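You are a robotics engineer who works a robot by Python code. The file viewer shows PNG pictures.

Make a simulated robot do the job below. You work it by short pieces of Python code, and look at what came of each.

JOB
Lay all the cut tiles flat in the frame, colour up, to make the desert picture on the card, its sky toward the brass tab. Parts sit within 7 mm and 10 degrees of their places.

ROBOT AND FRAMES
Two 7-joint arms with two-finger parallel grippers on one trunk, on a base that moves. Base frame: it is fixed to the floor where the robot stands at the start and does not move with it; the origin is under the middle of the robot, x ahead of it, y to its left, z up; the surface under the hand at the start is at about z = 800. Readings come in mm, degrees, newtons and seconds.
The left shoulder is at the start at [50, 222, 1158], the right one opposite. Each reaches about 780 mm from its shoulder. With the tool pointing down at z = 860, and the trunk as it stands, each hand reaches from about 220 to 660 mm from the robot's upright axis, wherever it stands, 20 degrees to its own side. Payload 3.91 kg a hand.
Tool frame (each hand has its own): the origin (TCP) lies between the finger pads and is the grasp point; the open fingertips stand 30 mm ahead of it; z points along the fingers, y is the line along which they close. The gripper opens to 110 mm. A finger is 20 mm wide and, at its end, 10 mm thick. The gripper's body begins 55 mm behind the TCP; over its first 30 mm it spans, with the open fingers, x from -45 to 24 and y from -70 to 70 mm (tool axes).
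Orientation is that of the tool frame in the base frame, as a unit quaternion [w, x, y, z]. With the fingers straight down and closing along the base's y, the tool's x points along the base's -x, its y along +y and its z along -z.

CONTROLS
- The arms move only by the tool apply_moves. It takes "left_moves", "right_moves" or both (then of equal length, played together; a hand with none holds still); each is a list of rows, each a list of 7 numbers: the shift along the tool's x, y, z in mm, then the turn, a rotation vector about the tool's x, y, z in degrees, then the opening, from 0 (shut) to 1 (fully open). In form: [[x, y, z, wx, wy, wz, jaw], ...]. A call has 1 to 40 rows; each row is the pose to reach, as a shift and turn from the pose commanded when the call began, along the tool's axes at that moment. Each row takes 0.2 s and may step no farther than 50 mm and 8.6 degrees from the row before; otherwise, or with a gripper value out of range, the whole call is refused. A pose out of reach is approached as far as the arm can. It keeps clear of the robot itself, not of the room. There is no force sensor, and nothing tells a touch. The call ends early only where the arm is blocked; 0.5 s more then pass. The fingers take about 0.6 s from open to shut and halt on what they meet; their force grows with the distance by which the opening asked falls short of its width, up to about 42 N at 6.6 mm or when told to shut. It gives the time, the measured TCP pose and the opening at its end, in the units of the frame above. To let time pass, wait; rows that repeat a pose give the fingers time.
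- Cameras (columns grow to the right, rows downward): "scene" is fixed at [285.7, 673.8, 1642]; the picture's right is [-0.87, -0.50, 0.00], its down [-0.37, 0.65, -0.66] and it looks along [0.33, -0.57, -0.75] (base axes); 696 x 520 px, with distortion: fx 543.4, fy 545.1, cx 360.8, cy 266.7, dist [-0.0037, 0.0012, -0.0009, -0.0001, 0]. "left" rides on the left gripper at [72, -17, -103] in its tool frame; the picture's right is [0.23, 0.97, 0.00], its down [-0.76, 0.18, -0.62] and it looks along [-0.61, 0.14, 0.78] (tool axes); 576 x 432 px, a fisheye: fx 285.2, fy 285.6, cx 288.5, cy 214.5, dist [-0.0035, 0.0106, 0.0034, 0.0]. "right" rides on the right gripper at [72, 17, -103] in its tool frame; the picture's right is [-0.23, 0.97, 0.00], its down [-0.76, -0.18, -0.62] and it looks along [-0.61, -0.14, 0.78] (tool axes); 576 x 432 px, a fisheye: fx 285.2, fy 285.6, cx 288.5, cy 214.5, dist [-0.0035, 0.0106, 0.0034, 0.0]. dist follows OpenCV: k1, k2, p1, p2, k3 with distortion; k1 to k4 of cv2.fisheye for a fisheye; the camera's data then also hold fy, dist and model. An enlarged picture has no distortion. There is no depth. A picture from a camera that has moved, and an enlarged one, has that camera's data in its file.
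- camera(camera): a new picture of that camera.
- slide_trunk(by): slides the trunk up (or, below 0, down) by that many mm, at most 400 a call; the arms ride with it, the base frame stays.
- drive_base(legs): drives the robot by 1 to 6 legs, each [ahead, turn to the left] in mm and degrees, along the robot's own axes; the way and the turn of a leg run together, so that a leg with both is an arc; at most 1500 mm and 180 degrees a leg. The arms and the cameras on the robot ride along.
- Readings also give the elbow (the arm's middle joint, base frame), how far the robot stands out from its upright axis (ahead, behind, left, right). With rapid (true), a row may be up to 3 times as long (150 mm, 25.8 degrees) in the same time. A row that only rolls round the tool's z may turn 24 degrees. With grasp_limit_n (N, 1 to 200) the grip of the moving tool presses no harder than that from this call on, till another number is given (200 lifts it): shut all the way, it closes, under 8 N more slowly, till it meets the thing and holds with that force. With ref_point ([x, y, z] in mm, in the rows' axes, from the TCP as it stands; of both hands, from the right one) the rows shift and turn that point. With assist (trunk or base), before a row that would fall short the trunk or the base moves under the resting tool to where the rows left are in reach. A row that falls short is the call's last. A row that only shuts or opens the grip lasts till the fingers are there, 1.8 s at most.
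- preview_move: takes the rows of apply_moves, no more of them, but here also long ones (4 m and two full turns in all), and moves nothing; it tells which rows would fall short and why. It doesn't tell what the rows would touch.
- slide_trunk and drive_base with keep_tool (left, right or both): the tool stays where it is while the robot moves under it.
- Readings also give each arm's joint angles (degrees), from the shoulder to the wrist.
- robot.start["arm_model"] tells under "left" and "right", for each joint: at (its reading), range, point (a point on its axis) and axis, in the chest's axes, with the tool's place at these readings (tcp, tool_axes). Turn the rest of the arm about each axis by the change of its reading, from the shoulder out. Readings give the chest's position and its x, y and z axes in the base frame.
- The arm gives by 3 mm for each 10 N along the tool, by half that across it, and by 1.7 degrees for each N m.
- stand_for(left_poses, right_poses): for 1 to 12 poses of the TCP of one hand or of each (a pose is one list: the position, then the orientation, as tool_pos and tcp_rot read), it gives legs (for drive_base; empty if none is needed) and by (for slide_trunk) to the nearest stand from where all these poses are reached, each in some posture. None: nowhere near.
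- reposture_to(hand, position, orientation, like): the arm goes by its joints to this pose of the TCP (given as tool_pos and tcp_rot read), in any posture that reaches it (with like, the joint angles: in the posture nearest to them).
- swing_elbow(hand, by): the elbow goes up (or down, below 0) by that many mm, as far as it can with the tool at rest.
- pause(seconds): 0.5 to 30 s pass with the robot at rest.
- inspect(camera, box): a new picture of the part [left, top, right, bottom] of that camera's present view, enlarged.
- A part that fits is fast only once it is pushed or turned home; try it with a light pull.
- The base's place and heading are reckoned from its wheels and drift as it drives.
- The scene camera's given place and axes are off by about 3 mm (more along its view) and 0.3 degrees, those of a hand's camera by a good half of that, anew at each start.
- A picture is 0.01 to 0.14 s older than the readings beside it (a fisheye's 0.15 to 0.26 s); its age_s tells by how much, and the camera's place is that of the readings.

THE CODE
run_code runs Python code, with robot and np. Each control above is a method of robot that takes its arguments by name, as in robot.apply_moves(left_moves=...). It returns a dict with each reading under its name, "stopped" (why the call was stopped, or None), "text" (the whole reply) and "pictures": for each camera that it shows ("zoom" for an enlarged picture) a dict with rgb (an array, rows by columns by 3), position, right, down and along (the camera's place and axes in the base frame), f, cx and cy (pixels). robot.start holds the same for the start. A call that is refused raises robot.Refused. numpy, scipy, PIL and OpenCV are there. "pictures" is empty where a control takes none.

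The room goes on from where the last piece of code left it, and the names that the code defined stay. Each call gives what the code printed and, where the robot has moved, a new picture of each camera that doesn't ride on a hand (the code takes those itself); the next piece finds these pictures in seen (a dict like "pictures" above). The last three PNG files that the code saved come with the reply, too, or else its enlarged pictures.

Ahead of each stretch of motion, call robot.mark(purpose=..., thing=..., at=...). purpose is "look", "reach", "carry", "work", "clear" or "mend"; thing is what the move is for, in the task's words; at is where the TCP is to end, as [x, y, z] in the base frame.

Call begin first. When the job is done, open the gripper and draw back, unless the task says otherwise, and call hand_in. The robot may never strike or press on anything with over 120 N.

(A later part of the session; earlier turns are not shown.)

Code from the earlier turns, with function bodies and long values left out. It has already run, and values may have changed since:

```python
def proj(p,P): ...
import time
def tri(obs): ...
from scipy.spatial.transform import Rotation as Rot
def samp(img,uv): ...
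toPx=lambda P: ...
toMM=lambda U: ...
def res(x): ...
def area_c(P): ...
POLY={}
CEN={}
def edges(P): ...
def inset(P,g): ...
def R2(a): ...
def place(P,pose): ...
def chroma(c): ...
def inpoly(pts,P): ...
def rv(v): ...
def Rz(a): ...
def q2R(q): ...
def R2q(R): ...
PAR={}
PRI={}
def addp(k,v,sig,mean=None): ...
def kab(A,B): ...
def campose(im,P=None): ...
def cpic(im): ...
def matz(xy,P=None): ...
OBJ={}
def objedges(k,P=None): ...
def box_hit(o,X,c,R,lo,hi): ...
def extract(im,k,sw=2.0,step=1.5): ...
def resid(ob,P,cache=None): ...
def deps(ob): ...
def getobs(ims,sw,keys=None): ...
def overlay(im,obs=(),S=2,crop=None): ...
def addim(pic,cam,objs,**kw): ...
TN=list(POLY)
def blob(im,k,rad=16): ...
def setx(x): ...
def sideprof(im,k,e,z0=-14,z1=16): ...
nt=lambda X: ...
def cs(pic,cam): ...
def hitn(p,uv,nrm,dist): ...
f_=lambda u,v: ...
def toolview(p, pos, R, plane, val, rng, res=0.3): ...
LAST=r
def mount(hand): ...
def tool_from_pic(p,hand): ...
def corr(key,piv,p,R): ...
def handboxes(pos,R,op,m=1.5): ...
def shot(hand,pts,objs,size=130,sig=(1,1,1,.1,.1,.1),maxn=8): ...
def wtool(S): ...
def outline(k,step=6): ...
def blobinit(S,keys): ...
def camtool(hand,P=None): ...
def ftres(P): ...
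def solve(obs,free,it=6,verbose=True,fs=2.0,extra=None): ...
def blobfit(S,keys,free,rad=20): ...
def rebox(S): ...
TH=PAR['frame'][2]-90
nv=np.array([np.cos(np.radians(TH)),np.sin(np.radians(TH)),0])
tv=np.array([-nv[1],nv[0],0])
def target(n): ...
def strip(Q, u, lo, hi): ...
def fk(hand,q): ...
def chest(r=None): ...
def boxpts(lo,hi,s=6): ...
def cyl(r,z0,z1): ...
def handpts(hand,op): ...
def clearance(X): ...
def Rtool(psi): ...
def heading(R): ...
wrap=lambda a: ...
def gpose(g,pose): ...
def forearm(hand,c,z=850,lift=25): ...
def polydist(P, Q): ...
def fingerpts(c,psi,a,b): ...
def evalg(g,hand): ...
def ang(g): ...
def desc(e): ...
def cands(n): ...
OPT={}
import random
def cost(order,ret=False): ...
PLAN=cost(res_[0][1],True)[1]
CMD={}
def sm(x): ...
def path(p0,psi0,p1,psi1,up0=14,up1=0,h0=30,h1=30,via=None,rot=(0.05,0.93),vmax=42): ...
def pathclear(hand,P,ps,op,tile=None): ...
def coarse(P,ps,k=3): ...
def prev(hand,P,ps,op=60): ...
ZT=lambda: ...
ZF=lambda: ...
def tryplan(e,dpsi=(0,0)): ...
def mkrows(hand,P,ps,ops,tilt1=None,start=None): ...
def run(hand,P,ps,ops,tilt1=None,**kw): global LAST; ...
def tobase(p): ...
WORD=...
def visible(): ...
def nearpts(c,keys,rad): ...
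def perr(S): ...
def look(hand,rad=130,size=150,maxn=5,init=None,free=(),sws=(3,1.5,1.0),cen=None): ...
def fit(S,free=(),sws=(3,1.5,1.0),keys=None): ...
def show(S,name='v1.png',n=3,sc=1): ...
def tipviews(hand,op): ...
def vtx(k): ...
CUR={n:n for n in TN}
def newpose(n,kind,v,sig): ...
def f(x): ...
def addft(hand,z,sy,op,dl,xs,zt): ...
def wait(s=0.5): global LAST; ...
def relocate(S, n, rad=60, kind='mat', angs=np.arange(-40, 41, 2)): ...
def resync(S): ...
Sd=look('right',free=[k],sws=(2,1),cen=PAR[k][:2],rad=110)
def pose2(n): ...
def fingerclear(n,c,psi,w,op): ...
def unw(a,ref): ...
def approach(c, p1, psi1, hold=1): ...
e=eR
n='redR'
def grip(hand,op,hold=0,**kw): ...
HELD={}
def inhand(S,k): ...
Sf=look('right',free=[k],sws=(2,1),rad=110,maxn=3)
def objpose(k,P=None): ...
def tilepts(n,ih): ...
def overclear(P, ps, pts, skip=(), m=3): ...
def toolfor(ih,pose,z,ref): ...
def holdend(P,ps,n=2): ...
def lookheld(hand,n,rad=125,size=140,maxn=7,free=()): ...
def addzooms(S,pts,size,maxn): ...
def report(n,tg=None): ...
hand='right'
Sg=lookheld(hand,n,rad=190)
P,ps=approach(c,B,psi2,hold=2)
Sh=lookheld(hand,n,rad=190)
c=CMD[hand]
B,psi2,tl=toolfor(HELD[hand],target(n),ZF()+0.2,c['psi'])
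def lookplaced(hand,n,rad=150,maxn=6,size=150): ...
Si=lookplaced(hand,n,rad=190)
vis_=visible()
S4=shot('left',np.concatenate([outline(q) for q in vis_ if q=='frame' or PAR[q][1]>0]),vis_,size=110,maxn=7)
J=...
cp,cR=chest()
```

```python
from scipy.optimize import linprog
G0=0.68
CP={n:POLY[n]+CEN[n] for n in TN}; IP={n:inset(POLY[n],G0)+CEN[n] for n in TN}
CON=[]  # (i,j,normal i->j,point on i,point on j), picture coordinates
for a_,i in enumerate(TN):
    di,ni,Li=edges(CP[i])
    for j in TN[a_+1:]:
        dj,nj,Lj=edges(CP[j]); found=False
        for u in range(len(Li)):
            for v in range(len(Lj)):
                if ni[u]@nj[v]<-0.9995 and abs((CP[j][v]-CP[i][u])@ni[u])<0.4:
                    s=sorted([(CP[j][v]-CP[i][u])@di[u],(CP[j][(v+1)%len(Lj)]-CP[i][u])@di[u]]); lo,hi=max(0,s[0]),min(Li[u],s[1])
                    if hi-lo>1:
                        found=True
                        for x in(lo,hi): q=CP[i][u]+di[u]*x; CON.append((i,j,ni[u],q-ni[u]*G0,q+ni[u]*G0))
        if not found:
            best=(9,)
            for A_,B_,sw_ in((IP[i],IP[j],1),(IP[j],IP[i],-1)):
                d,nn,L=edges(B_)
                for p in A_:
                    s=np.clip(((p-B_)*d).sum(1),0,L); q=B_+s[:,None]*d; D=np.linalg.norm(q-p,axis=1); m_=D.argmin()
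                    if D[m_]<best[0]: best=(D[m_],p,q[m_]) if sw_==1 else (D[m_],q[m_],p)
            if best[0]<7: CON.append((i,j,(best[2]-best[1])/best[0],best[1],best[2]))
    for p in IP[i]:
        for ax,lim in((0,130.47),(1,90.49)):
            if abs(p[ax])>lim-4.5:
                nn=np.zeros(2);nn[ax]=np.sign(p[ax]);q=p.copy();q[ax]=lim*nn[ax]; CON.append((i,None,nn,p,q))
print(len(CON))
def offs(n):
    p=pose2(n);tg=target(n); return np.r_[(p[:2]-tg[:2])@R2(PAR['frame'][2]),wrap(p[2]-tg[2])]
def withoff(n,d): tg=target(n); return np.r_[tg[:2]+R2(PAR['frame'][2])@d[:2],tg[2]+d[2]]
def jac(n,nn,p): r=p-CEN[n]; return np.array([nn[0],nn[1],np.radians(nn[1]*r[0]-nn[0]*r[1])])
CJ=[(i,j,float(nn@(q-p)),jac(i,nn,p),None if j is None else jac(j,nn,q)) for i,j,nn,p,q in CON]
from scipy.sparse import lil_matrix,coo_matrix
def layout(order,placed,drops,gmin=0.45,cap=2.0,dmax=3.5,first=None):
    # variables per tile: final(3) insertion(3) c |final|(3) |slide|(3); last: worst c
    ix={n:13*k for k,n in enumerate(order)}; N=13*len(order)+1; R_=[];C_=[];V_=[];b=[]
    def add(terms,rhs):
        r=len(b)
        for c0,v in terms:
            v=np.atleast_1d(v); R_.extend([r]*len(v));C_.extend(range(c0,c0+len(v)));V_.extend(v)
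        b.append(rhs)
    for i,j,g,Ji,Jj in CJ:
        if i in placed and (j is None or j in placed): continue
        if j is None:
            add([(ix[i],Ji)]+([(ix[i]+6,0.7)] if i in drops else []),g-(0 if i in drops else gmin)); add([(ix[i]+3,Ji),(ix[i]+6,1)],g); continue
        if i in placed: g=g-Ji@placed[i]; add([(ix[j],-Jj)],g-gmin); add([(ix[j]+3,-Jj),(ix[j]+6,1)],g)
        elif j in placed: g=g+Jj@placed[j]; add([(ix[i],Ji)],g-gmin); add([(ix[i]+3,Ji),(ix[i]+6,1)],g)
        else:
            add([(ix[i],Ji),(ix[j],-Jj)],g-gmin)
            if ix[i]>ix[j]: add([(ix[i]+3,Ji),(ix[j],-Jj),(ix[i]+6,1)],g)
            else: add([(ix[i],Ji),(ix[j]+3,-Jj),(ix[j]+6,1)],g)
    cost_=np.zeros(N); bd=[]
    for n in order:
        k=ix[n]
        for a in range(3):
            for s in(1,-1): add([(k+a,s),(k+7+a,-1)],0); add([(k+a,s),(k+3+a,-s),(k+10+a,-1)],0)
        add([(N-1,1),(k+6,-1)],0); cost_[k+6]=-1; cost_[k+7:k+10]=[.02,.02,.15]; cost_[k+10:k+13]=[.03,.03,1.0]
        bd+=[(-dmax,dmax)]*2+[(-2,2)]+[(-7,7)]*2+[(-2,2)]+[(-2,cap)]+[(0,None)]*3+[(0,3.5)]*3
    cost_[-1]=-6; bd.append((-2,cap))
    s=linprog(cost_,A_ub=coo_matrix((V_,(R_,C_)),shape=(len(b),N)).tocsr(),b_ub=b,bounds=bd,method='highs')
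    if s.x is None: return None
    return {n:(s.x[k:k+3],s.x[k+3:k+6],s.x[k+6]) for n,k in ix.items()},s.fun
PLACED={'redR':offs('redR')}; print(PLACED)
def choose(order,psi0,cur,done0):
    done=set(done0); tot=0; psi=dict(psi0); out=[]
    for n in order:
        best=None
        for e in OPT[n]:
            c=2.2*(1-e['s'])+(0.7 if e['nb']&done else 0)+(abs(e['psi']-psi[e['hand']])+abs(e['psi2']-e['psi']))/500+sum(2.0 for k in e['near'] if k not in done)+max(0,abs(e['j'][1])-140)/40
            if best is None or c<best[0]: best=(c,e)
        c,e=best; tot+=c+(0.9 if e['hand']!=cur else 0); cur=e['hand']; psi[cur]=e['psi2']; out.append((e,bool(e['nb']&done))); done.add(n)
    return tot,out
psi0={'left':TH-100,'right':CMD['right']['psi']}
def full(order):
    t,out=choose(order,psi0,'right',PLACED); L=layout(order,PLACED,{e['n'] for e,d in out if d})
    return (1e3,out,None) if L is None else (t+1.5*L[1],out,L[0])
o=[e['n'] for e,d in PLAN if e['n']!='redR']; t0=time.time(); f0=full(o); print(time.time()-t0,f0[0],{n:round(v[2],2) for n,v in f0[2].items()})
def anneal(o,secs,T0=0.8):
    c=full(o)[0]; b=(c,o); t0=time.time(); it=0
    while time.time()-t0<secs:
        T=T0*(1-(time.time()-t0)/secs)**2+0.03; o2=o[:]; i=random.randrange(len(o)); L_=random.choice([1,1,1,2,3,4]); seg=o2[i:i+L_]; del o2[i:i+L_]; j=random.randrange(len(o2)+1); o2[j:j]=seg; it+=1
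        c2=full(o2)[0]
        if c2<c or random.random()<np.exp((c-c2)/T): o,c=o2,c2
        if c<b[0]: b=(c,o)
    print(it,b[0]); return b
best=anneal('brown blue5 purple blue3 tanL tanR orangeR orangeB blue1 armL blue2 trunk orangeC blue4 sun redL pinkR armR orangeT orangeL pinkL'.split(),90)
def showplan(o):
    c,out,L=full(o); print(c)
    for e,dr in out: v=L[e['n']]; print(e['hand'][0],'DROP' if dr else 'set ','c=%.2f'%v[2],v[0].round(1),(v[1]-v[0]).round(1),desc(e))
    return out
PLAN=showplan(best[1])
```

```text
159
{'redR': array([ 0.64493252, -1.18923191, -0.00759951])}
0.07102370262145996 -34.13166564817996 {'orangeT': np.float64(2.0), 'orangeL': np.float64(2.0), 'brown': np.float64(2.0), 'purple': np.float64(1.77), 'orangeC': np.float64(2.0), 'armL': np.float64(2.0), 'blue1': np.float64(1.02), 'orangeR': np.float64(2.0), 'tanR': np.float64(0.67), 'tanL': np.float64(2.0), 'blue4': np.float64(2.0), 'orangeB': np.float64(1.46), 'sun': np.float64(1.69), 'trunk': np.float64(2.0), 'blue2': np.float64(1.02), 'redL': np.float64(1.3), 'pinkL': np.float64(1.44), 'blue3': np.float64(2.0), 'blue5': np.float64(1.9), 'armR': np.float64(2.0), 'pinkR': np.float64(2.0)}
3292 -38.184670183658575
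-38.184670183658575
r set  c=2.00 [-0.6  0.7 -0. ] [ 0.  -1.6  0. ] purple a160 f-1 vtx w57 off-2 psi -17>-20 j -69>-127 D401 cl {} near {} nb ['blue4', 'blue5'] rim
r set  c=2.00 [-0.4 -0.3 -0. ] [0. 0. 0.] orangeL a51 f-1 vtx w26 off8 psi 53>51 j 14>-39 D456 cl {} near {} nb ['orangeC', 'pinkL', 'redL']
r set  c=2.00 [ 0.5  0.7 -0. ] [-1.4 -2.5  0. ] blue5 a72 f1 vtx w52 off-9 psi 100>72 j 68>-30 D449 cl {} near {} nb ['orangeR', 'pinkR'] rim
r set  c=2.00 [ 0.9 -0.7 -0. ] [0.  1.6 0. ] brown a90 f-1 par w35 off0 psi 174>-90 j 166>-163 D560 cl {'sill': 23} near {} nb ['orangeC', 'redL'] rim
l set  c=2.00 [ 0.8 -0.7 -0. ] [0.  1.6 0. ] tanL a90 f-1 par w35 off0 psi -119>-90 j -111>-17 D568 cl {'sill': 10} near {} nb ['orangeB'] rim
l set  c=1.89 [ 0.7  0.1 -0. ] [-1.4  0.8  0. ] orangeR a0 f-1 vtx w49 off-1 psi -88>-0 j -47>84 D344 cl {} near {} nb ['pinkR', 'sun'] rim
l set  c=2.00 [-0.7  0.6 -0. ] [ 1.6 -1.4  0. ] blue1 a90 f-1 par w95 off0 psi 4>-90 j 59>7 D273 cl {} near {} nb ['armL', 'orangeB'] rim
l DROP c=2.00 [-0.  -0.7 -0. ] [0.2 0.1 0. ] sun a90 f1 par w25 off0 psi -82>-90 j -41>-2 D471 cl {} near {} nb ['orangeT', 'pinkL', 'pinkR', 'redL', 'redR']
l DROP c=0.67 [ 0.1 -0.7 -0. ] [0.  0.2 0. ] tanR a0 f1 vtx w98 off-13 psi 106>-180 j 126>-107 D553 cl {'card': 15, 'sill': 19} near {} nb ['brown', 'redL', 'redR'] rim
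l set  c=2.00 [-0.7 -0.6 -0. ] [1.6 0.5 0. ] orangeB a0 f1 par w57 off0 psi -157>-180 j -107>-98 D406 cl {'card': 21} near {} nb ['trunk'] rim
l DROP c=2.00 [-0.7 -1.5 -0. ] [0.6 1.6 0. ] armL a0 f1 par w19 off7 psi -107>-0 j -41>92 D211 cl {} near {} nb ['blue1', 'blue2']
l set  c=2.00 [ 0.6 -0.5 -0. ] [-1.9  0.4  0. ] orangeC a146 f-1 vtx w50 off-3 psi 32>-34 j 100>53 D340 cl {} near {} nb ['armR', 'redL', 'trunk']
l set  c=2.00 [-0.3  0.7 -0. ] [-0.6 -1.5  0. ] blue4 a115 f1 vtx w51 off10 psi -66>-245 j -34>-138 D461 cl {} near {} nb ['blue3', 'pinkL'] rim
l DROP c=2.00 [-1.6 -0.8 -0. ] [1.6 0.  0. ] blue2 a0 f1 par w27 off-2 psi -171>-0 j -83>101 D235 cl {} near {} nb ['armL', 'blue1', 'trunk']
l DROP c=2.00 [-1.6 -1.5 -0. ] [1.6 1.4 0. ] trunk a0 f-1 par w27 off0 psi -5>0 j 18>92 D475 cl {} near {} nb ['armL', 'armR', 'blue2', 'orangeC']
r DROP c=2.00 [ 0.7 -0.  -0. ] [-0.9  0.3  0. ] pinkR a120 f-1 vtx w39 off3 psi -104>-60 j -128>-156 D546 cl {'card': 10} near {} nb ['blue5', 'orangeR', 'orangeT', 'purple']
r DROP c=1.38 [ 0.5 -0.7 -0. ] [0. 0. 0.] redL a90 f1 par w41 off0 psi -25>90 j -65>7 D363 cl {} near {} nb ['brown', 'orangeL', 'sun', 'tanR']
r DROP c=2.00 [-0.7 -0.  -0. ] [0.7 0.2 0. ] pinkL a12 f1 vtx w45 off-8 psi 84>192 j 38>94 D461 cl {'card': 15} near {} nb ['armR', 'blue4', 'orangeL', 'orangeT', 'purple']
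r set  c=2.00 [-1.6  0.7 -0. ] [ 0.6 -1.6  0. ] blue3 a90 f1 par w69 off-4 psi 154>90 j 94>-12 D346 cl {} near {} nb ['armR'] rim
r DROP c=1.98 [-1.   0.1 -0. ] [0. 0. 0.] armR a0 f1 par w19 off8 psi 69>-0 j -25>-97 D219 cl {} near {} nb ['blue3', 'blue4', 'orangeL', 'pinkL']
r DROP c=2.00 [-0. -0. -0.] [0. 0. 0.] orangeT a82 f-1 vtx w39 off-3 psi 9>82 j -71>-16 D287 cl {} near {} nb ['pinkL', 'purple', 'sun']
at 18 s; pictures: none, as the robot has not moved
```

```python
o=best[1]
L=layout(['redR']+o,{}, {e['n'] for e,d in PLAN if d}); print({n:(v[0].round(1).tolist(),round(float(v[2]),2)) for n,v in L[0].items()})
keep=PLACED['redR'].copy()
PLACED['redR']=np.array([0.6,0.6,0])
for n_ in ('tanR',): print([desc(e) for e in OPT[n_]])
bests=[anneal(o,70,0.6),anneal('blue5 purple blue3 tanR tanL orangeR orangeB blue1 armL blue2 trunk orangeC blue4 sun brown redL pinkR armR orangeT orangeL pinkL'.split(),70,0.6)]
for b_ in bests: showplan(b_[1])
PLACED['redR']=keep
```

```text
{'redR': ([0.1, 0.6, -0.0], 2.0), 'purple': ([-0.3, 0.7, -0.0], 2.0), 'orangeL': ([-1.2, 0.3, -0.0], 2.0), 'blue5': ([0.7, 0.7, -0.0], 2.0), 'brown': ([-0.1, -0.7, -0.0], 2.0), 'tanL': ([0.4, -0.6, -0.0], 1.89), 'orangeR': ([0.7, 0.2, -0.0], 1.54), 'blue1': ([-0.7, 0.7, -0.0], 2.0), 'sun': ([-0.0, 0.3, -0.0], 1.99), 'tanR': ([-0.4, -0.1, -0.0], 1.54), 'orangeB': ([-0.7, -0.6, -0.0], 2.0), 'armL': ([-0.7, -1.5, -0.0], 2.0), 'orangeC': ([-0.1, 0.3, -0.0], 2.0), 'blue4': ([-0.3, 0.7, -0.0], 1.69), 'blue2': ([-1.6, -0.8, -0.0], 2.0), 'trunk': ([-1.6, -1.5, -0.0], 1.66), 'pinkR': ([0.4, 0.4, -0.0], 1.72), 'redL': ([-0.0, 0.1, -0.0], 1.54), 'pinkL': ([-0.6, -0.0, -0.0], 1.68), 'blue3': ([-1.6, 0.7, -0.0], 2.0), 'armR': ([-1.4, 0.5, -0.0], 1.58), 'orangeT': ([-0.5, 0.5, -0.0], 1.59)}
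["tanR a0 f1 vtx w98 off-13 psi 106>-180 j 126>-107 D553 cl {'card': 15, 'sill': 19} near {} nb ['brown', 'redL', 'redR'] rim"]
2424 -46.450681783930506
2444 -45.115889699160974
-46.450681783930506
r set  c=2.00 [-0.1 -0.7 -0. ] [0.  1.6 0. ] brown a90 f-1 par w35 off0 psi 174>-90 j 166>-163 D560 cl {'sill': 23} near {} nb ['orangeC', 'redL'] rim
r DROP c=2.00 [-0.   0.6 -0. ] [-0.1  0.   0. ] redL a90 f1 par w41 off0 psi -25>90 j -65>7 D363 cl {} near {} nb ['brown', 'orangeL', 'sun', 'tanR']
l set  c=1.88 [ 0.7 -0.6 -0. ] [0.  3.5 0. ] tanL a90 f-1 par w35 off0 psi -119>-90 j -111>-17 D568 cl {'sill': 10} near {} nb ['orangeB'] rim
l set  c=2.00 [ 0.6 -0.3 -0. ] [-1.4  3.3  0. ] orangeR a0 f-1 vtx w49 off-1 psi -88>-0 j -47>84 D344 cl {} near {} nb ['pinkR', 'sun'] rim
l DROP c=2.00 [-0.3 -0.3 -0. ] [-0.3  1.5  0. ] sun a90 f1 par w25 off0 psi -82>-90 j -41>-2 D471 cl {} near {} nb ['orangeT', 'pinkL', 'pinkR', 'redL', 'redR']
l set  c=2.00 [-0.6  0.7 -0. ] [ 1.5 -1.6  0. ] blue1 a0 f1 par w29 off-2 psi -86>-180 j -29>-81 D269 cl {} near {} nb ['armL', 'blue2'] rim
l set  c=2.00 [-0.3  0.7 -0. ] [ 0.  -1.6  0. ] blue4 a13 f-1 vtx w50 off0 psi -169>13 j -135>119 D460 cl {} near {'sun': 2} nb ['armR', 'blue3', 'purple']
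l set  c=2.00 [-0.6 -0.6 -0. ] [1.5 0.6 0. ] orangeB a0 f-1 par w57 off0 psi 23>-0 j 73>82 D406 cl {'card': 21} near {} nb ['trunk'] rim
l DROP c=2.00 [-0.6 -1.5 -0. ] [0.6 1.6 0. ] armL a0 f1 par w19 off7 psi -107>-0 j -41>92 D211 cl {} near {} nb ['blue1', 'blue2']
l DROP c=1.57 [-0.4  0.4 -0. ] [0. 0. 0.] tanR a0 f1 vtx w98 off-13 psi 106>-180 j 126>-107 D553 cl {'card': 15, 'sill': 19} near {} nb ['brown', 'redL', 'redR'] rim
l DROP c=2.00 [-1.5 -0.8 -0. ] [1.5 0.  0. ] blue2 a0 f1 par w27 off-2 psi -171>-0 j -83>101 D235 cl {} near {} nb ['armL', 'blue1', 'trunk']
l DROP c=2.00 [-1.5 -1.5 -0. ] [1.5 1.5 0. ] trunk a0 f-1 par w27 off0 psi -5>0 j 18>92 D475 cl {} near {} nb ['armL', 'armR', 'blue2', 'orangeC']
l DROP c=2.00 [-0.9 -0.9 -0. ] [0.  1.3 0. ] orangeC a90 f-1 par w53 off6 psi -24>-90 j 41>-5 D346 cl {} near {} nb ['armR', 'brown', 'redL']
r set  c=2.00 [-1.1 -1.2 -0. ] [0.5 1.6 0. ] orangeT a12 f-1 vtx w37 off6 psi 119>192 j 38>93 D292 cl {} near {} nb ['blue5', 'pinkL', 'pinkR', 'purple']
r DROP c=2.00 [-1.  -0.2 -0. ] [ 1.7 -0.6  0. ] purple a160 f1 vtx w57 off-2 psi 163>160 j 111>53 D401 cl {} near {} nb ['blue4', 'blue5'] rim
r set  c=2.00 [-1.5  0.6 -0. ] [ 0.6 -1.4  0. ] blue3 a90 f1 par w69 off-4 psi 154>90 j 94>-12 D346 cl {} near {} nb ['armR'] rim
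r DROP c=2.00 [-0.7  1.3 -0. ] [-1.7 -2.3  0. ] pinkL a12 f1 vtx w45 off-8 psi 84>192 j 38>94 D461 cl {'card': 15} near {} nb ['armR', 'blue4', 'orangeL', 'orangeT', 'purple']
r set  c=1.80 [ 0.5  0.7 -0. ] [-1.1 -1.3  0. ] blue5 a72 f1 vtx w52 off-8 psi 100>72 j 68>-30 D450 cl {} near {} nb ['pinkR'] rim
r DROP c=1.99 [-0.3  1.2 -0. ] [-1.3  0.   0. ] orangeL a51 f-1 vtx w26 off8 psi 53>51 j 14>-39 D456 cl {} near {} nb ['orangeC', 'pinkL', 'redL']
r DROP c=2.00 [-0.9 -0.  -0. ] [0. 0. 0.] armR a0 f1 par w19 off8 psi 69>-0 j -25>-97 D219 cl {} near {} nb ['blue3', 'blue4', 'orangeL', 'pinkL']
r DROP c=2.00 [ 0.1  0.2 -0. ] [0. 0. 0.] pinkR a120 f-1 vtx w39 off3 psi -104>-60 j -128>-156 D546 cl {'card': 10} near {} nb ['blue5', 'orangeR', 'orangeT', 'purple']
-45.115889699160974
l set  c=2.00 [ 0.6 -0.3 -0. ] [-1.5  3.3  0. ] orangeR a0 f-1 vtx w49 off-1 psi -88>-0 j -47>84 D344 cl {} near {} nb ['pinkR', 'sun'] rim
l set  c=2.00 [-0.3  0.6 -0. ] [ 1.1 -1.4  0. ] blue1 a90 f-1 par w95 off0 psi 4>-90 j 59>7 D273 cl {} near {} nb ['armL', 'orangeB'] rim
l set  c=2.00 [-0.  -0.7 -0. ] [0.8 1.6 0. ] tanL a90 f-1 par w35 off0 psi -119>-90 j -111>-17 D568 cl {'sill': 10} near {} nb ['orangeB'] rim
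l DROP c=2.00 [-0.6 -0.3 -0. ] [0.  1.5 0. ] sun a90 f1 par w25 off0 psi -82>-90 j -41>-2 D471 cl {} near {} nb ['orangeT', 'pinkL', 'pinkR', 'redL', 'redR']
r set  c=2.00 [-0.5 -0.8 -0. ] [0.  1.3 0. ] pinkL a12 f-1 vtx w45 off-8 psi -96>12 j -142>-86 D461 cl {'card': 15} near {} nb ['armR', 'blue4', 'orangeL', 'orangeT', 'purple']
r set  c=2.00 [-0.6  0.7 -0. ] [ 0.4 -1.5  0. ] purple a160 f-1 vtx w57 off-2 psi -17>-20 j -69>-127 D401 cl {} near {} nb ['blue4', 'blue5'] rim
r DROP c=1.84 [-0.7 -0.  -0. ] [0.5 0.2 0. ] orangeT a82 f-1 vtx w39 off-3 psi 9>82 j -71>-16 D287 cl {} near {} nb ['pinkL', 'purple', 'sun']
r DROP c=2.00 [ 0.4 -0.3 -0. ] [-1.8 -0.6  0. ] orangeL a51 f-1 vtx w26 off8 psi 53>51 j 14>-39 D456 cl {} near {} nb ['orangeC', 'pinkL', 'redL']
r set  c=1.80 [ 0.   0.7 -0. ] [-0.7 -1.3  0. ] blue5 a72 f1 vtx w52 off-8 psi 100>72 j 68>-30 D450 cl {} near {} nb ['pinkR'] rim
r set  c=2.00 [-0.1 -0.7 -0. ] [1.4 1.6 0. ] brown a90 f-1 par w35 off0 psi 174>-90 j 166>-163 D560 cl {'sill': 23} near {} nb ['orangeC', 'redL'] rim
r DROP c=2.00 [-0.   0.1 -0. ] [0. 0. 0.] pinkR a120 f-1 vtx w39 off3 psi -104>-60 j -128>-156 D546 cl {'card': 10} near {} nb ['blue5', 'orangeR', 'orangeT', 'purple']
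r DROP c=1.56 [ 0.7  0.6 -0. ] [ 0.  -1.1  0. ] redL a90 f1 par w41 off0 psi -25>90 j -65>7 D363 cl {} near {} nb ['brown', 'orangeL', 'sun', 'tanR']
l DROP c=1.57 [-0.4  0.4 -0. ] [0. 0. 0.] tanR a0 f1 vtx w98 off-13 psi 106>-180 j 126>-107 D553 cl {'card': 15, 'sill': 19} near {} nb ['brown', 'redL', 'redR'] rim
l set  c=2.00 [-0.3 -0.6 -0. ] [1.1 0.5 0. ] orangeB a0 f1 par w57 off0 psi -157>-180 j -107>-98 D406 cl {'card': 21} near {} nb ['trunk'] rim
l DROP c=2.00 [-0.3 -1.5 -0. ] [0.6 1.6 0. ] armL a0 f1 par w19 off7 psi -107>-0 j -41>92 D211 cl {} near {} nb ['blue1', 'blue2']
l DROP c=1.99 [ 0.1 -0.2 -0. ] [-2.1 -0.6  0. ] blue4 a13 f1 vtx w50 off0 psi 11>-167 j 45>-61 D460 cl {} near {'sun': 2} nb ['armR', 'blue3', 'purple']
l DROP c=2.00 [-1.2 -0.8 -0. ] [1.6 0.  0. ] blue2 a0 f1 par w27 off-2 psi -171>-0 j -83>101 D235 cl {} near {} nb ['armL', 'blue1', 'trunk']
l DROP c=2.00 [-1.2 -1.5 -0. ] [1.6 1.4 0. ] trunk a0 f-1 par w27 off0 psi -5>0 j 18>92 D475 cl {} near {} nb ['armL', 'armR', 'blue2', 'orangeC']
l DROP c=2.00 [-0.3 -1.2 -0. ] [-0.3  1.1  0. ] orangeC a90 f-1 par w53 off6 psi -24>-90 j 41>-5 D346 cl {} near {} nb ['armR', 'brown', 'redL']
r set  c=2.00 [-1.2  0.1 -0. ] [ 0.6 -0.9  0. ] blue3 a90 f1 par w69 off-4 psi 154>90 j 94>-12 D346 cl {} near {} nb ['armR'] rim
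r DROP c=2.00 [-0.6 -0.5 -0. ] [0. 0. 0.] armR a0 f1 par w19 off8 psi 69>-0 j -25>-97 D219 cl {} near {} nb ['blue3', 'blue4', 'orangeL', 'pinkL']
at 18 s; pictures: none, as the robot has not moved
```

```python
ORDER=bests[0][1]; PLACED['redR']=np.array([0.6,0.6,0]); PLAN=full(ORDER)[1]; PLACED['redR']=keep
resync(Si); fit(Si,[CUR['redR']],sws=(1,)); c=CMD['right']; t,Ro=objpose(CUR['redR'])
W=place(inset(POLY['redR'],G0),pose2('redR')); gap=((W-c['p'][:2])@nv[:2]).max(); gap=LAST['right_opening']/2-gap; print('gap',gap,offs('redR'))
d=gap+(0.8-offs('redR')[1]); B=c['p']-nv*d+[0,0,0.3]
P=np.array([c['p']+(B-c['p'])*f for f in(0.5,0.85,1,1,1)])
robot.mark(purpose='mend',thing=WORD['redR'],at=tobase(B))
run('right',P,np.full(5,c['psi']),c['op'],None)
PAR[CUR['redR']][:2]-=nv[:2]*1.9
Sj=lookplaced('right','redR',rad=190); resync(Sj); PLACED['redR']=offs('redR')
```

```text
n 480 med|r| 0.040 frac>0.5 0.03
sh11 true-read [ 0.05 -0.59 -0.26  0.11  0.13  0.06] true-cmd [ 1.12  0.49 -0.35] [ 0.1  -0.11 -0.01] sd [0.05 0.08 0.06 0.04 0.03 0.03]
gap 2.8365862098721912 [ 0.36669874 -1.13310981 -0.00953414]
run right 5 rows t=19.2 stop=None read-cmd [-2.2  0.9  0.8] [-0.12 -0.2   0.16] op 46.2 j [58.1, -1.3, -76.5, 87.6, -123.3, 100.7, 171.9] chest z 1156.4
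["right joints allow a turn about the tool's z of: [10.0, -350.0]"]
n 409 med|r| 0.038 frac>0.5 0.04
sh13 true-read [ 0.54  0.    0.2   0.19  0.03 -0.01] true-cmd [-0.54 -0.48  0.95] [ 0.09 -0.03  0.08] sd [0.06 0.09 0.06 0.04 0.03 0.03]
redR off (picture x,y) [0.03 1.38] turn 0.08 worst corner 1.44 bottom above floor 0.01..0.01
at 19 s; pictures: scene, 228_zoom.png, 229_zoom.png, 230_zoom.png
```

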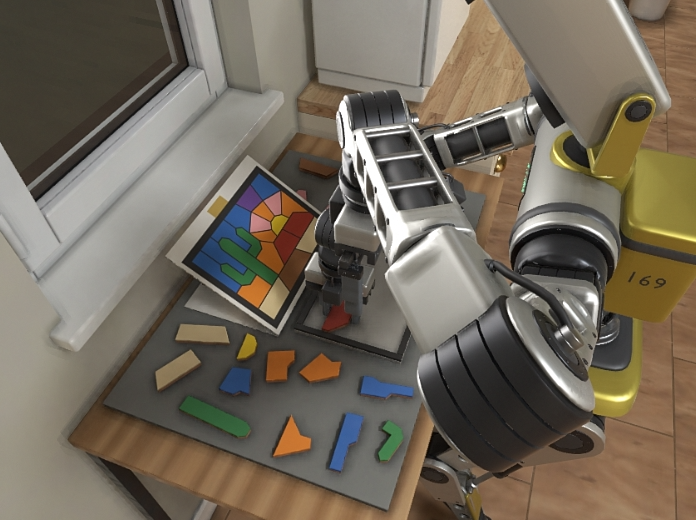

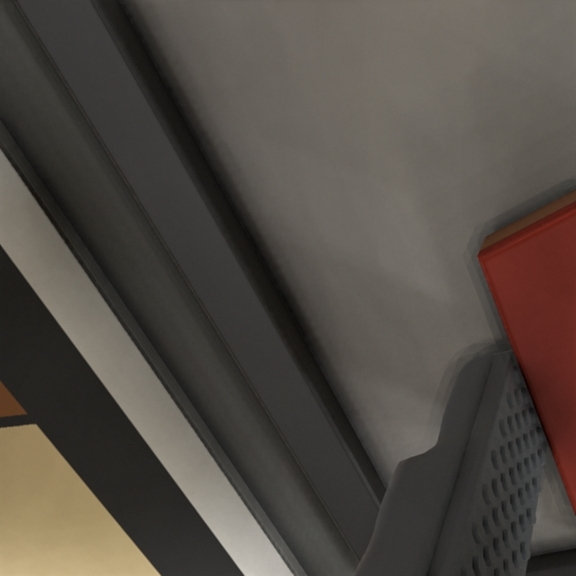

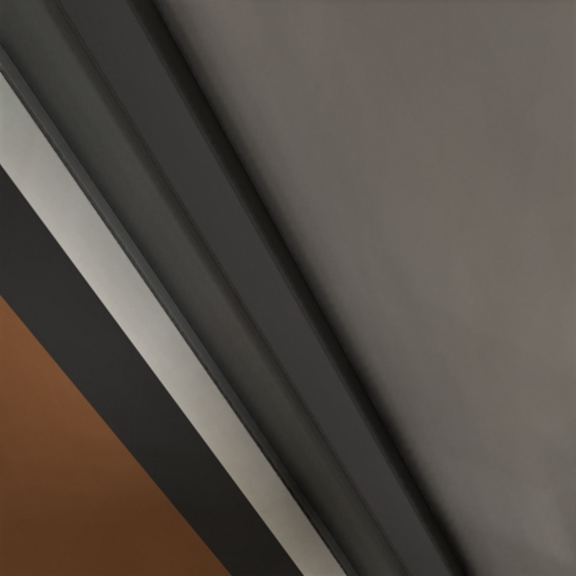

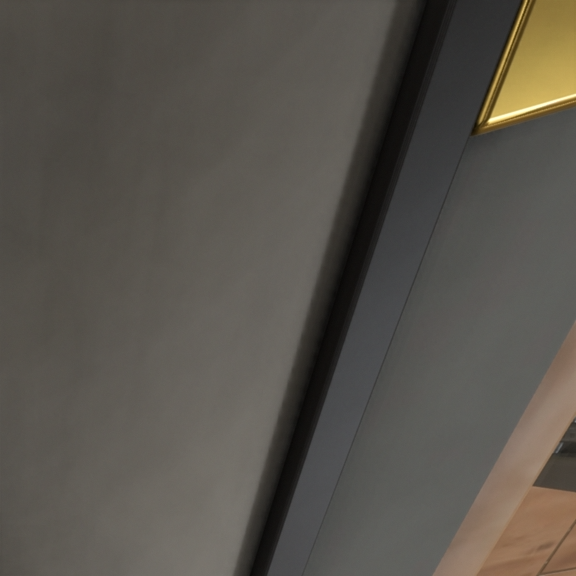

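```python
import inspect as _i
STAT={}
_ex=extract
src_=None
def candcount(im,k):
    p=cpic(im); t,Ro=objpose(k); A,d,nn,L,H,tc,rr=objedges(k); ol=Ro.T@(p['position']-t); X=[]
    for i in range(len(A)):
        if L[i]<7 or nn[i]@(ol[:2]-A[i])>0: continue
        s=np.arange(2.5,L[i]-2.4,3 if k=='frame' else 1.5); X.append(np.c_[A[i]+s[:,None]*d[i],np.full(len(s),H)])
    if not X: return 0
    X=np.concatenate(X)@Ro.T+t; ok=(X-p['position'])@p['along']>20; u=proj(p,X); h,w=im['f'].shape[:2]; ok&=(u>25).all(1)&(u[:,0]<w-25)&(u[:,1]<h-25)
    for b in im.get('boxes',[]): ok&=~box_hit(p['position'],X,*b)
    for k2 in im['objs']:
        if k2 in(k,'frame') or not ok.any(): continue
        t2,Rr=objpose(k2); A2=objedges(k2)[0]; o2=Rr.T@(p['position']-t2); X2=(X-t2)@Rr
        for zz in(10,5,0):
            s=(zz-o2[2])/(X2[:,2]-o2[2]); ok&=~((s<1.0)&inpoly(o2[:2]+s[:,None]*(X2[:,:2]-o2[:2]),inset(A2,-0.4)))
    return int(ok.sum())
def diag(S,verbose=True):
    out={}
    for k in S['imf']['objs']:
        if k=='frame': continue
        nc=sum(candcount(im,k) for im in S['ims'])
        if nc<15: continue
        g=sum(int((np.abs(resid(o,PAR))[~o['near']]<0.35).sum()) for o in S['ob'] if o['k']==k); out[OBJ[k]['name']]=round(min(1,g/nc),2)
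    bad={k:v for k,v in out.items() if v<0.7}
    if verbose: print('  seen',list(out),'POOR' if bad else '',bad or '')
    return out
SYNC={'left':np.zeros(6),'right':np.zeros(6)}; ERR=[]
def resync(S,gain=0.5,tag=''):
    h=S['hand']; c=CMD[h]; p,R=wtool(S); dp=p-c['p']; dr=np.degrees(Rot.from_matrix(R@c['R'].T).as_rotvec())
    ERR.append((h,tag,SYNC[h]+np.r_[dp,dr],LAST[h+'_joint angles'],p)); SYNC[h]=SYNC[h]+gain*np.r_[dp,dr]
    R2_=rv(dr*gain)@c['R']; c.update(p=c['p']+gain*dp,R=R2_,psi=c['psi']+wrap(heading(R2_)-c['psi']))
def path(p0,psi0,p1,psi1,up0=14,up1=0,h0=30,h1=30,via=None,rot=(0.05,0.93),vmax=42,wmax=8.3):
    p0=np.array(p0,float);p1=np.array(p1,float);Z=np.array([0,0,1.]); a=p0+Z*up0;b=p1+Z*up1
    C=[a,a+(Z*h0 if np.isscalar(h0) else h0)]+[np.array(v,float) for v in(via or [])]+[b+(Z*h1 if np.isscalar(h1) else h1),b]
    s=np.linspace(0,1,400); from scipy.special import comb; n=len(C)-1
    B=sum(comb(n,i)*(s**i*(1-s)**(n-i))[:,None]*C[i] for i in range(n+1))
    al=np.r_[0,np.cumsum(np.linalg.norm(np.diff(B,axis=0),axis=1))]; al/=al[-1]
    x=np.clip((al-rot[0])/(rot[1]-rot[0]),0,1); ps=psi0+(psi1-psi0)*(0.7*x+0.3*sm(x))
    P=np.r_[np.linspace(p0,a,20),B,np.linspace(b,p1,20)]; ps=np.r_[np.full(20,psi0),ps,np.full(20,psi1)]
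    dl=np.linalg.norm(np.diff(P,axis=0),axis=1); cum=np.r_[0,np.cumsum(dl)]; rem=cum[-1]-cum
    v=np.minimum(vmax,np.minimum(8+1.0*cum[1:],4+1.0*rem[1:]))
    dps=np.abs(np.diff(ps)); cr=np.r_[0,np.cumsum(dps)]; wv=np.minimum(wmax,np.minimum(4+0.8*cr[1:],3+0.8*(cr[-1]-cr[1:])))
    u=np.r_[0,np.cumsum(np.maximum(dl/v,dps/wv))]; N=int(np.ceil(u[-1])); uu=np.linspace(0,u[-1],N+1)[1:]
    return np.stack([np.interp(uu,u,P[:,i]) for i in range(3)],1),np.interp(uu,u,ps)
def mkrows(hand,P,ps,ops,tilt1=None,start=None):
    c=start or CMD[hand]; t0=np.degrees(Rot.from_matrix(c['R']@Rtool(c['psi']).T).as_rotvec()); t1=t0 if tilt1 is None else np.array(tilt1,float)
    rows=[];ops=np.broadcast_to(ops,len(P)); Rs=[]
    for i,(p,a,o) in enumerate(zip(P,ps,ops)):
        R=rv(t1)@Rtool(a); Rs.append(R)
        w=np.degrees(Rot.from_matrix(c['R'].T@R).as_rotvec()); want=-(a-c['psi']); th=np.linalg.norm(w)
        if th>1e-6: w=min([w/th*(th+360*k) for k in(-1,0,1)],key=lambda x:abs(x[2]-want))
        rows.append(list(c['R'].T@(p-c['p']))+list(w)+[float(np.clip(o/110,0,1))])
    return [[float(x) for x in r] for r in rows],Rs
def tippts(op): return np.concatenate([boxpts([-10,s*op/2+(0 if s>0 else -10),29.9],[10,s*op/2+(10 if s>0 else 0),30],5) for s in(-1,1)])
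def plan_hover(e,wmax=8.3,extra=12,**kw):
    hand=e['hand'];c=CMD[hand]; a,psi=gpose(e,pose2(e['n'])); psi=unw(psi,e['psi']); A=np.r_[a,ZT()+30+12]
    k=dict(up0=12,h0=25,h1=28); k.update(kw); P,ps=holdend(*path(c['p'],c['psi'],A,psi,wmax=wmax,**k))
    op=min(110,e['w']+extra); i0=int(np.argmax(P[:,2]>c['p'][2]+14))+1; ops=np.interp(np.arange(len(P)),[i0,max(i0+1,len(P)-6)],[c['op'],op])
    print(e['n'],len(P),'rows',pathclear(hand,P,ps,max(op,c['op'])),overclear(P[2:],ps[2:],tippts(op)),prev(hand,*coarse(P,ps,1 if len(P)<=40 else 2))['text'])
    return P,ps,ops
EP={e['n']:e for e,d in PLAN}
e=EP['brown']; P,ps,ops=plan_hover(e,wmax=12); ops[:3]=50
robot.mark(purpose='reach',thing=WORD['brown'],at=tobase(P[-1]-[0,0,16]))
print(np.c_[nt(P),ps-TH].round(0))
```

```text
brown 30 rows {'card': 0.0, 'sill': 26.2, 'wall': 59.3, 'counter': 81.7} (16.5, 'brown') every row is in reach
[[ 628.   62.  871.  -90.]
 [ 638.   42.  878.  -89.]
 [ 646.   28.  881.  -81.]
 [ 656.   10.  883.  -69.]
 [ 666.   -8.  884.  -57.]
 [ 675.  -24.  885.  -46.]
 [ 683.  -39.  886.  -34.]
 [ 691.  -54.  886.  -22.]
 [ 699.  -68.  887.  -11.]
 [ 707.  -82.  887.    1.]
 [ 714.  -96.  887.   13.]
 [ 722. -109.  887.   24.]
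 [ 729. -123.  887.   36.]
 [ 737. -136.  887.   48.]
 [ 744. -150.  887.   59.]
 [ 752. -163.  887.   71.]
 [ 759. -177.  886.   83.]
 [ 767. -191.  886.   94.]
 [ 775. -205.  886.  106.]
 [ 783. -220.  885.  118.]
 [ 791. -235.  884.  129.]
 [ 800. -251.  883.  141.]
 [ 809. -268.  881.  153.]
 [ 820. -286.  879.  164.]
 [ 826. -299.  877.  171.]
 [ 833. -312.  875.  174.]
 [ 841. -325.  870.  174.]
 [ 843. -329.  865.  174.]
 [ 843. -329.  865.  174.]
 [ 843. -329.  865.  174.]]
at 19 s; pictures: scene
```

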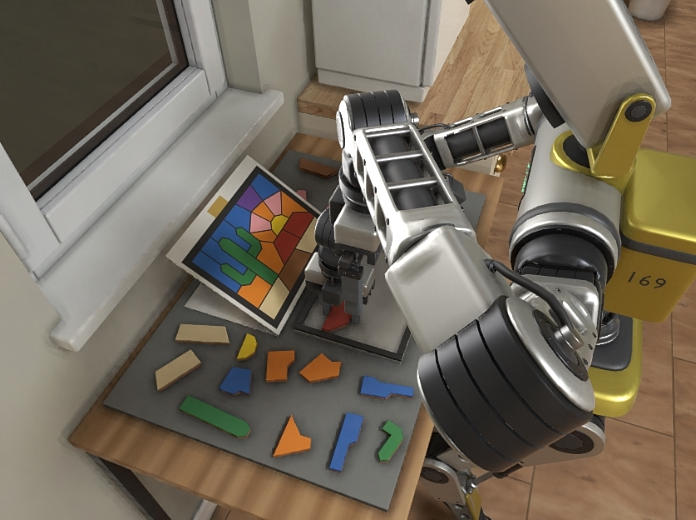

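```python
def W3(n,t,z): return nv*n+tv*t+np.array([0,0,z])
P,ps,ops=plan_hover(e,wmax=12,via=[W3(640,-290,900)]); ops[:2]=50
pc_=pathclear('right',P,ps,50); assert min(pc_.values())>15,pc_
try:
    run('right',P,ps,ops,[0,0,0]); FAST=True
except robot.Refused as ex:
    print('refused',ex); FAST=False
if FAST:
    S=look('right',free=[CUR['brown']],rad=130); diag(S); show(S)
```

```text
brown 30 rows {'card': 41.1, 'sill': 26.2, 'wall': 59.3, 'counter': 81.7} (20.1, 'redR') every row is in reach
refused row 4 steps farther than a row can; nothing moved
at 19 s; pictures: scene
```

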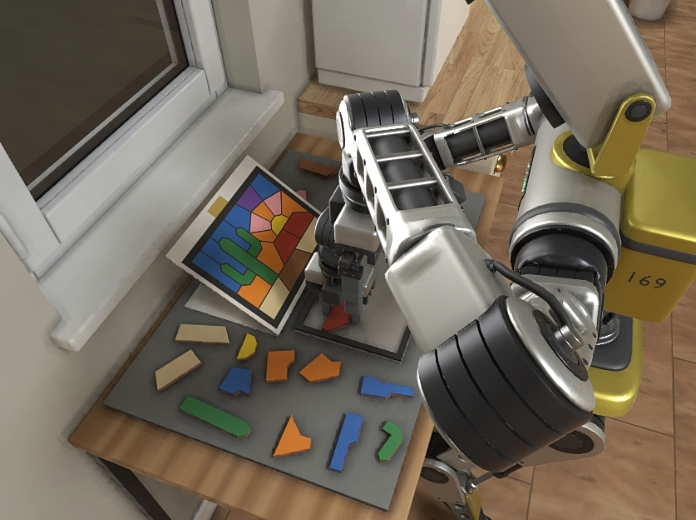

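```python
P,ps,ops=plan_hover(e,wmax=8.5,via=[W3(640,-290,900)],rot=(0.02,0.97)); ops[:2]=50
pc_=pathclear('right',P,ps,50); assert min(pc_.values())>15,pc_
run('right',P,ps,ops,[0,0,0])
S=look('right',free=[CUR['brown']],rad=130); diag(S); show(S)
```

```text
brown 37 rows {'card': 42.3, 'sill': 26.2, 'wall': 59.3, 'counter': 81.7} (19.2, 'redR') every row is in reach
run right 37 rows t=26.7 stop=None read-cmd [1.1 1.5 0.8] [-0.25  0.22 -0.21] op 46.1 j [76.7, 33.9, -84.2, 51.2, -97.7, 82.2, -156.6] chest z 1156.4
["right joints allow a turn about the tool's z of: [330.0, -10.0]"]
n 468 med|r| 0.044 frac>0.5 0.03
sh14 true-read [ 1.38 -0.49 -0.1  -0.    0.7  -0.07] true-cmd [1.19 0.64 1.98] [-0.2   0.93 -0.28] sd [0.09 0.11 0.11 0.08 0.1  0.02]
  seen ['brown', 'pinkR']
at 27 s; pictures: scene, v1.png
```

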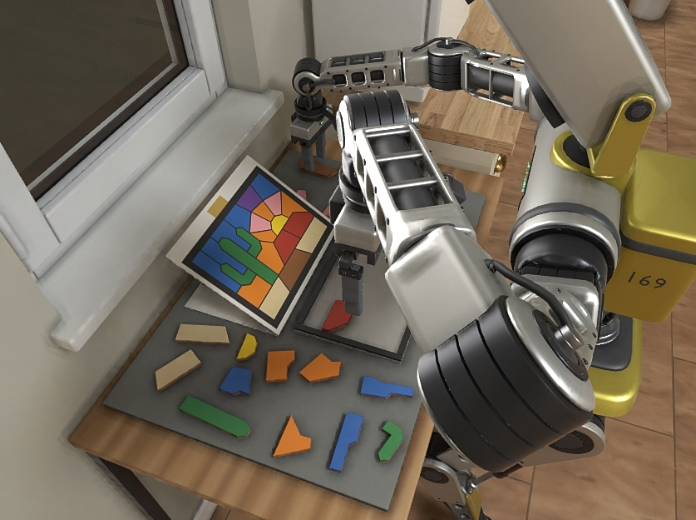

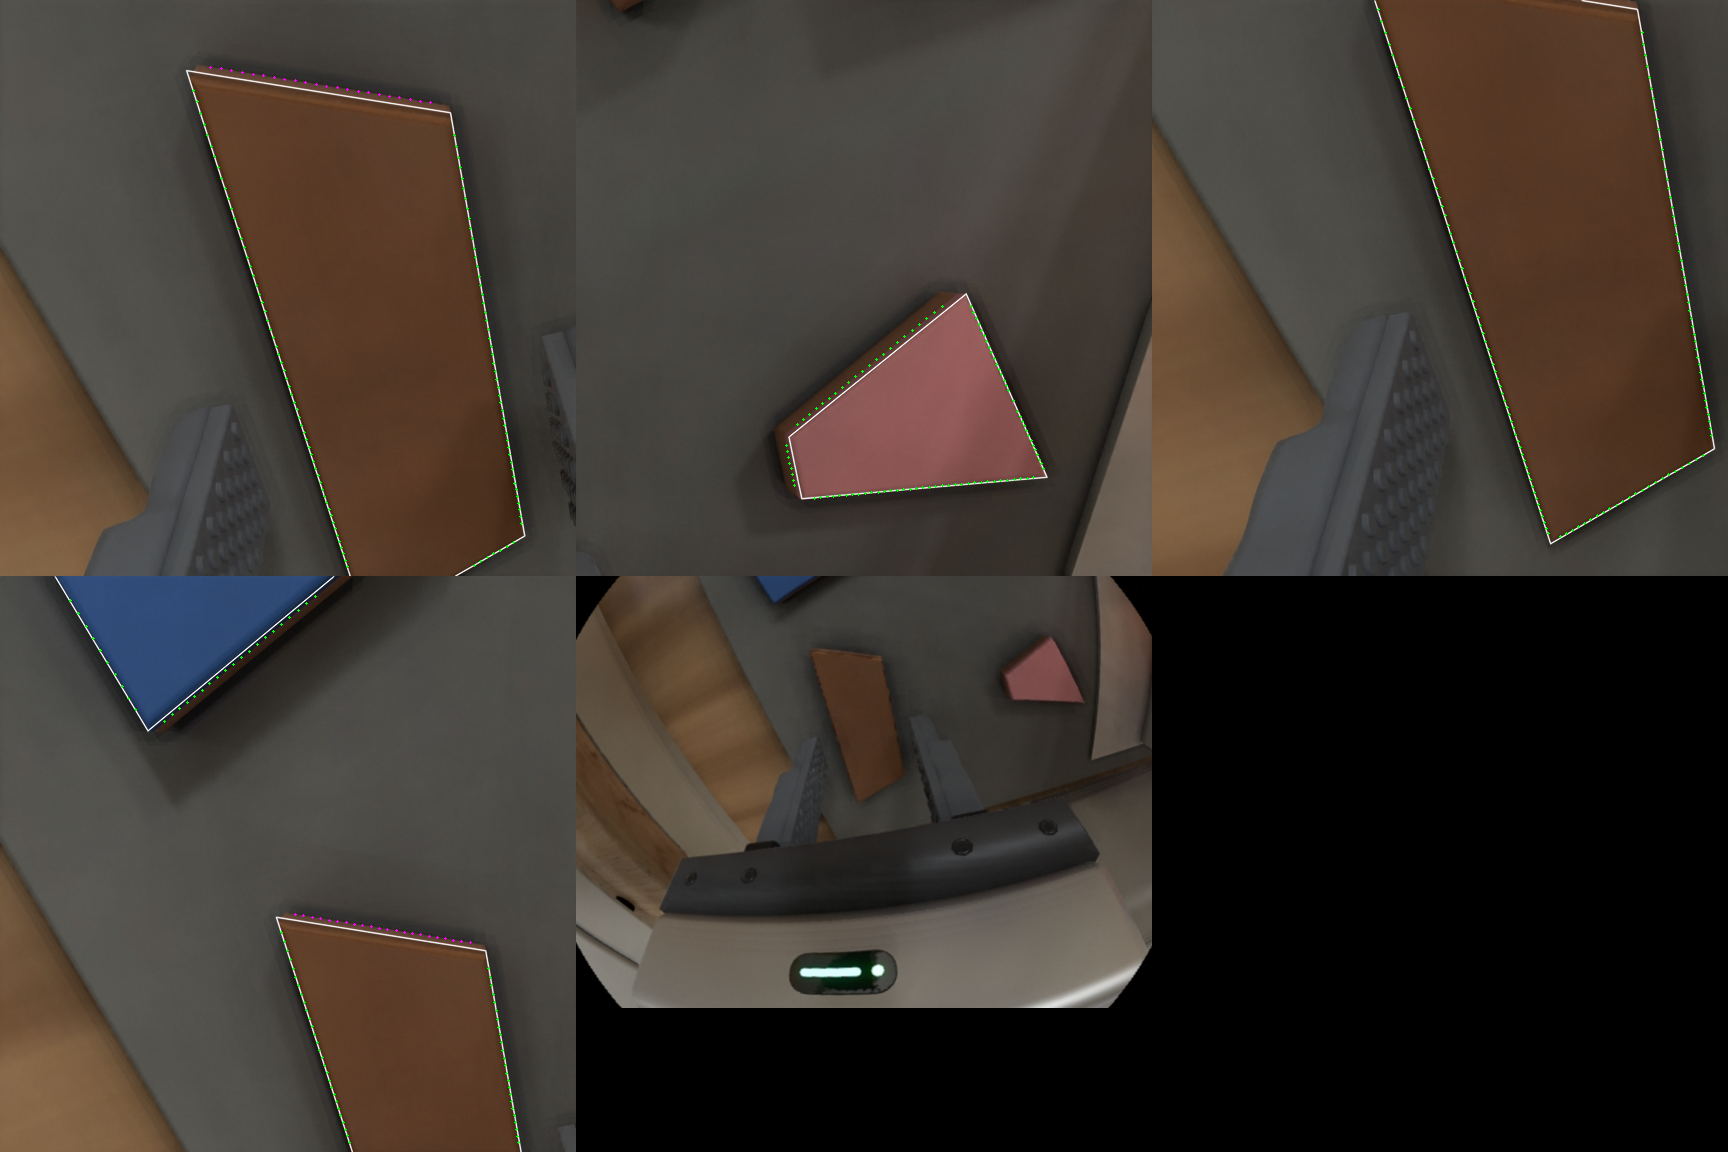

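```python
_oe=objedges
def objedges(k,P=None,_oe=_oe):
    r=_oe(k,P)
    return r[:5]+(9.5,r[6]) if OBJ[k]['name']=='brown' else r
PAR[S['key']][3:]=0; fit(S,[CUR['brown']],sws=(2,1.5,1)); diag(S); print([ (o['k'],np.round(np.median(resid(o,PAR)[o['near']]),2)) for o in S['ob'] if o['near'].any()])
def do_grasp(e,S,depth,force=14):
    hand=e['hand']; n=e['n']; resync(S,0.7,'pickhover'); c=CMD[hand]
    a,psi=gpose(e,pose2(n)); psi=unw(psi,c['psi']); op=c['op']; fc=fingerclear(n,a,psi,e['w'],op); A=np.r_[a,objpose(CUR[n])[0][2]+10+30-depth]
    print('finger room',fc,'move',(A-c['p']).round(1),round(psi-c['psi'],1)); assert min(list(fc.values())+[9])>1.2
    P,ps=approach(c,A,psi,hold=0); assert min(pathclear(hand,P,ps,op).values())>6
    P,ps=holdend(P,ps,2); ops=np.r_[np.full(len(P)-1,op),0]
    robot.mark(purpose='reach',thing=WORD[n],at=tobase(A))
    run(hand,P,ps,ops,[0,0,0],grasp_limit_n=force)
    k=newpose(n,'mat',pose2(n),[3,3,6]); S=look(hand,free=[k],rad=120,maxn=4); d=diag(S)
    HELD[hand]=inhand(S,k); print('depth %.1f'%(40-HELD[hand][0][2]),'opening',LAST[hand+'_opening'],'width %.1f'%e['w'],'tile moved',(PAR[k]-PRI[k][0]).round(2))
    resync(S,0.3,'grasp'); return S
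```

```text
n 468 med|r| 0.059 frac>0.5 0.00
sh14 true-read [ 0.92 -0.48  0.46 -0.08  0.16 -0.06] true-cmd [0.73 0.64 2.54] [-0.28  0.39 -0.27] sd [0.09 0.11 0.1  0.09 0.09 0.02]
  seen ['brown', 'pinkR']  
[('brown', np.float64(-0.08)), ('pinkR', np.float64(0.11)), ('brown', np.float64(-0.07)), ('blue5', np.float64(0.02))]
at 27 s; pictures: none, as the robot has not moved
```

```python
S=do_grasp(e,S,4.2); show(S)
def replan(order):
    drops={q for q in order if DROP[q]}; L=layout(order,PLACED,drops); assert L is not None
    print('room',{q:round(float(v[2]),1) for q,v in L[0].items()}); return L[0]
DROP={e_['n']:d for e_,d in PLAN}
def todo(n): return [n]+[q for q in ORDER if q not in PLACED and q!=n]
def plan_carry(e,**kw):
    hand=e['hand'];n=e['n'];c=CMD[hand]; L=replan(todo(n)); ins=L[n][1]
    B,psi2,tl=toolfor(HELD[hand],withoff(n,ins),ZF()+14,e['psi2'])
    k=dict(up0=15,h0=30,h1=26,wmax=8.5); k.update(kw); P,ps=holdend(*path(c['p'],c['psi'],B,psi2,**k)); tp=tilepts(n,HELD[hand])
    pc_=pathclear(hand,P,ps,e['w'],tp); oc=overclear(P,ps,tp,[n],m=2); pv=prev(hand,*coarse(P,ps,1 if len(P)<=40 else 2),0)['text']
    print(n,len(P),'rows',pc_,oc,pv,'tilt',tl.round(2)); return dict(P=P,ps=ps,tl=tl,ok=min(pc_.values())>7 and oc[0]>3 and pv.startswith('every') and len(P)<=40)
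C=plan_carry(e,via=[W3(660,-300,900)],rot=(0.03,0.97))
```

```text
finger room {} move [ -0.2  -0.7 -18. ] -0.1
run right 7 rows t=29.0 stop=None read-cmd [-2.2  0.5 -0.3] [-0.   -0.12  0.3 ] op 34.5 j [74.9, 33.9, -84.4, 50.7, -98.0, 79.8, -157.0] chest z 1156.4
["right joints allow a turn about the tool's z of: [330.0, -10.0]"]
n 326 med|r| 0.057 frac>0.5 0.00
sh15 true-read [ 0.73 -1.7  -0.38  0.02 -0.01 -0.02] true-cmd [-1.16 -0.49  0.06] [-0.   -0.23  0.02] sd [0.05 0.08 0.09 0.08 0.09 0.02]
  seen ['blue5', 'pinkR', 'brown']  
depth 4.1 opening 34.5 width 34.6 tile moved [ 0.11 -0.52  0.13]
room {'brown': 2.0, 'redL': 2.0, 'tanL': 1.9, 'orangeR': 1.9, 'sun': 2.0, 'blue1': 2.0, 'blue4': 2.0, 'orangeB': 2.0, 'armL': 2.0, 'tanR': 1.5, 'blue2': 2.0, 'trunk': 2.0, 'orangeC': 2.0, 'orangeT': 2.0, 'purple': 1.8, 'blue3': 2.0, 'pinkL': 2.0, 'blue5': 1.5, 'orangeL': 2.0, 'armR': 2.0, 'pinkR': 1.5}
brown 37 rows {'card': 21.4, 'sill': 26.2, 'wall': 59.5, 'counter': 80.6} (14.8, 'rim') every row is in reach tilt [0.23 0.01 0.  ]
at 29 s; pictures: scene, v1.png
```

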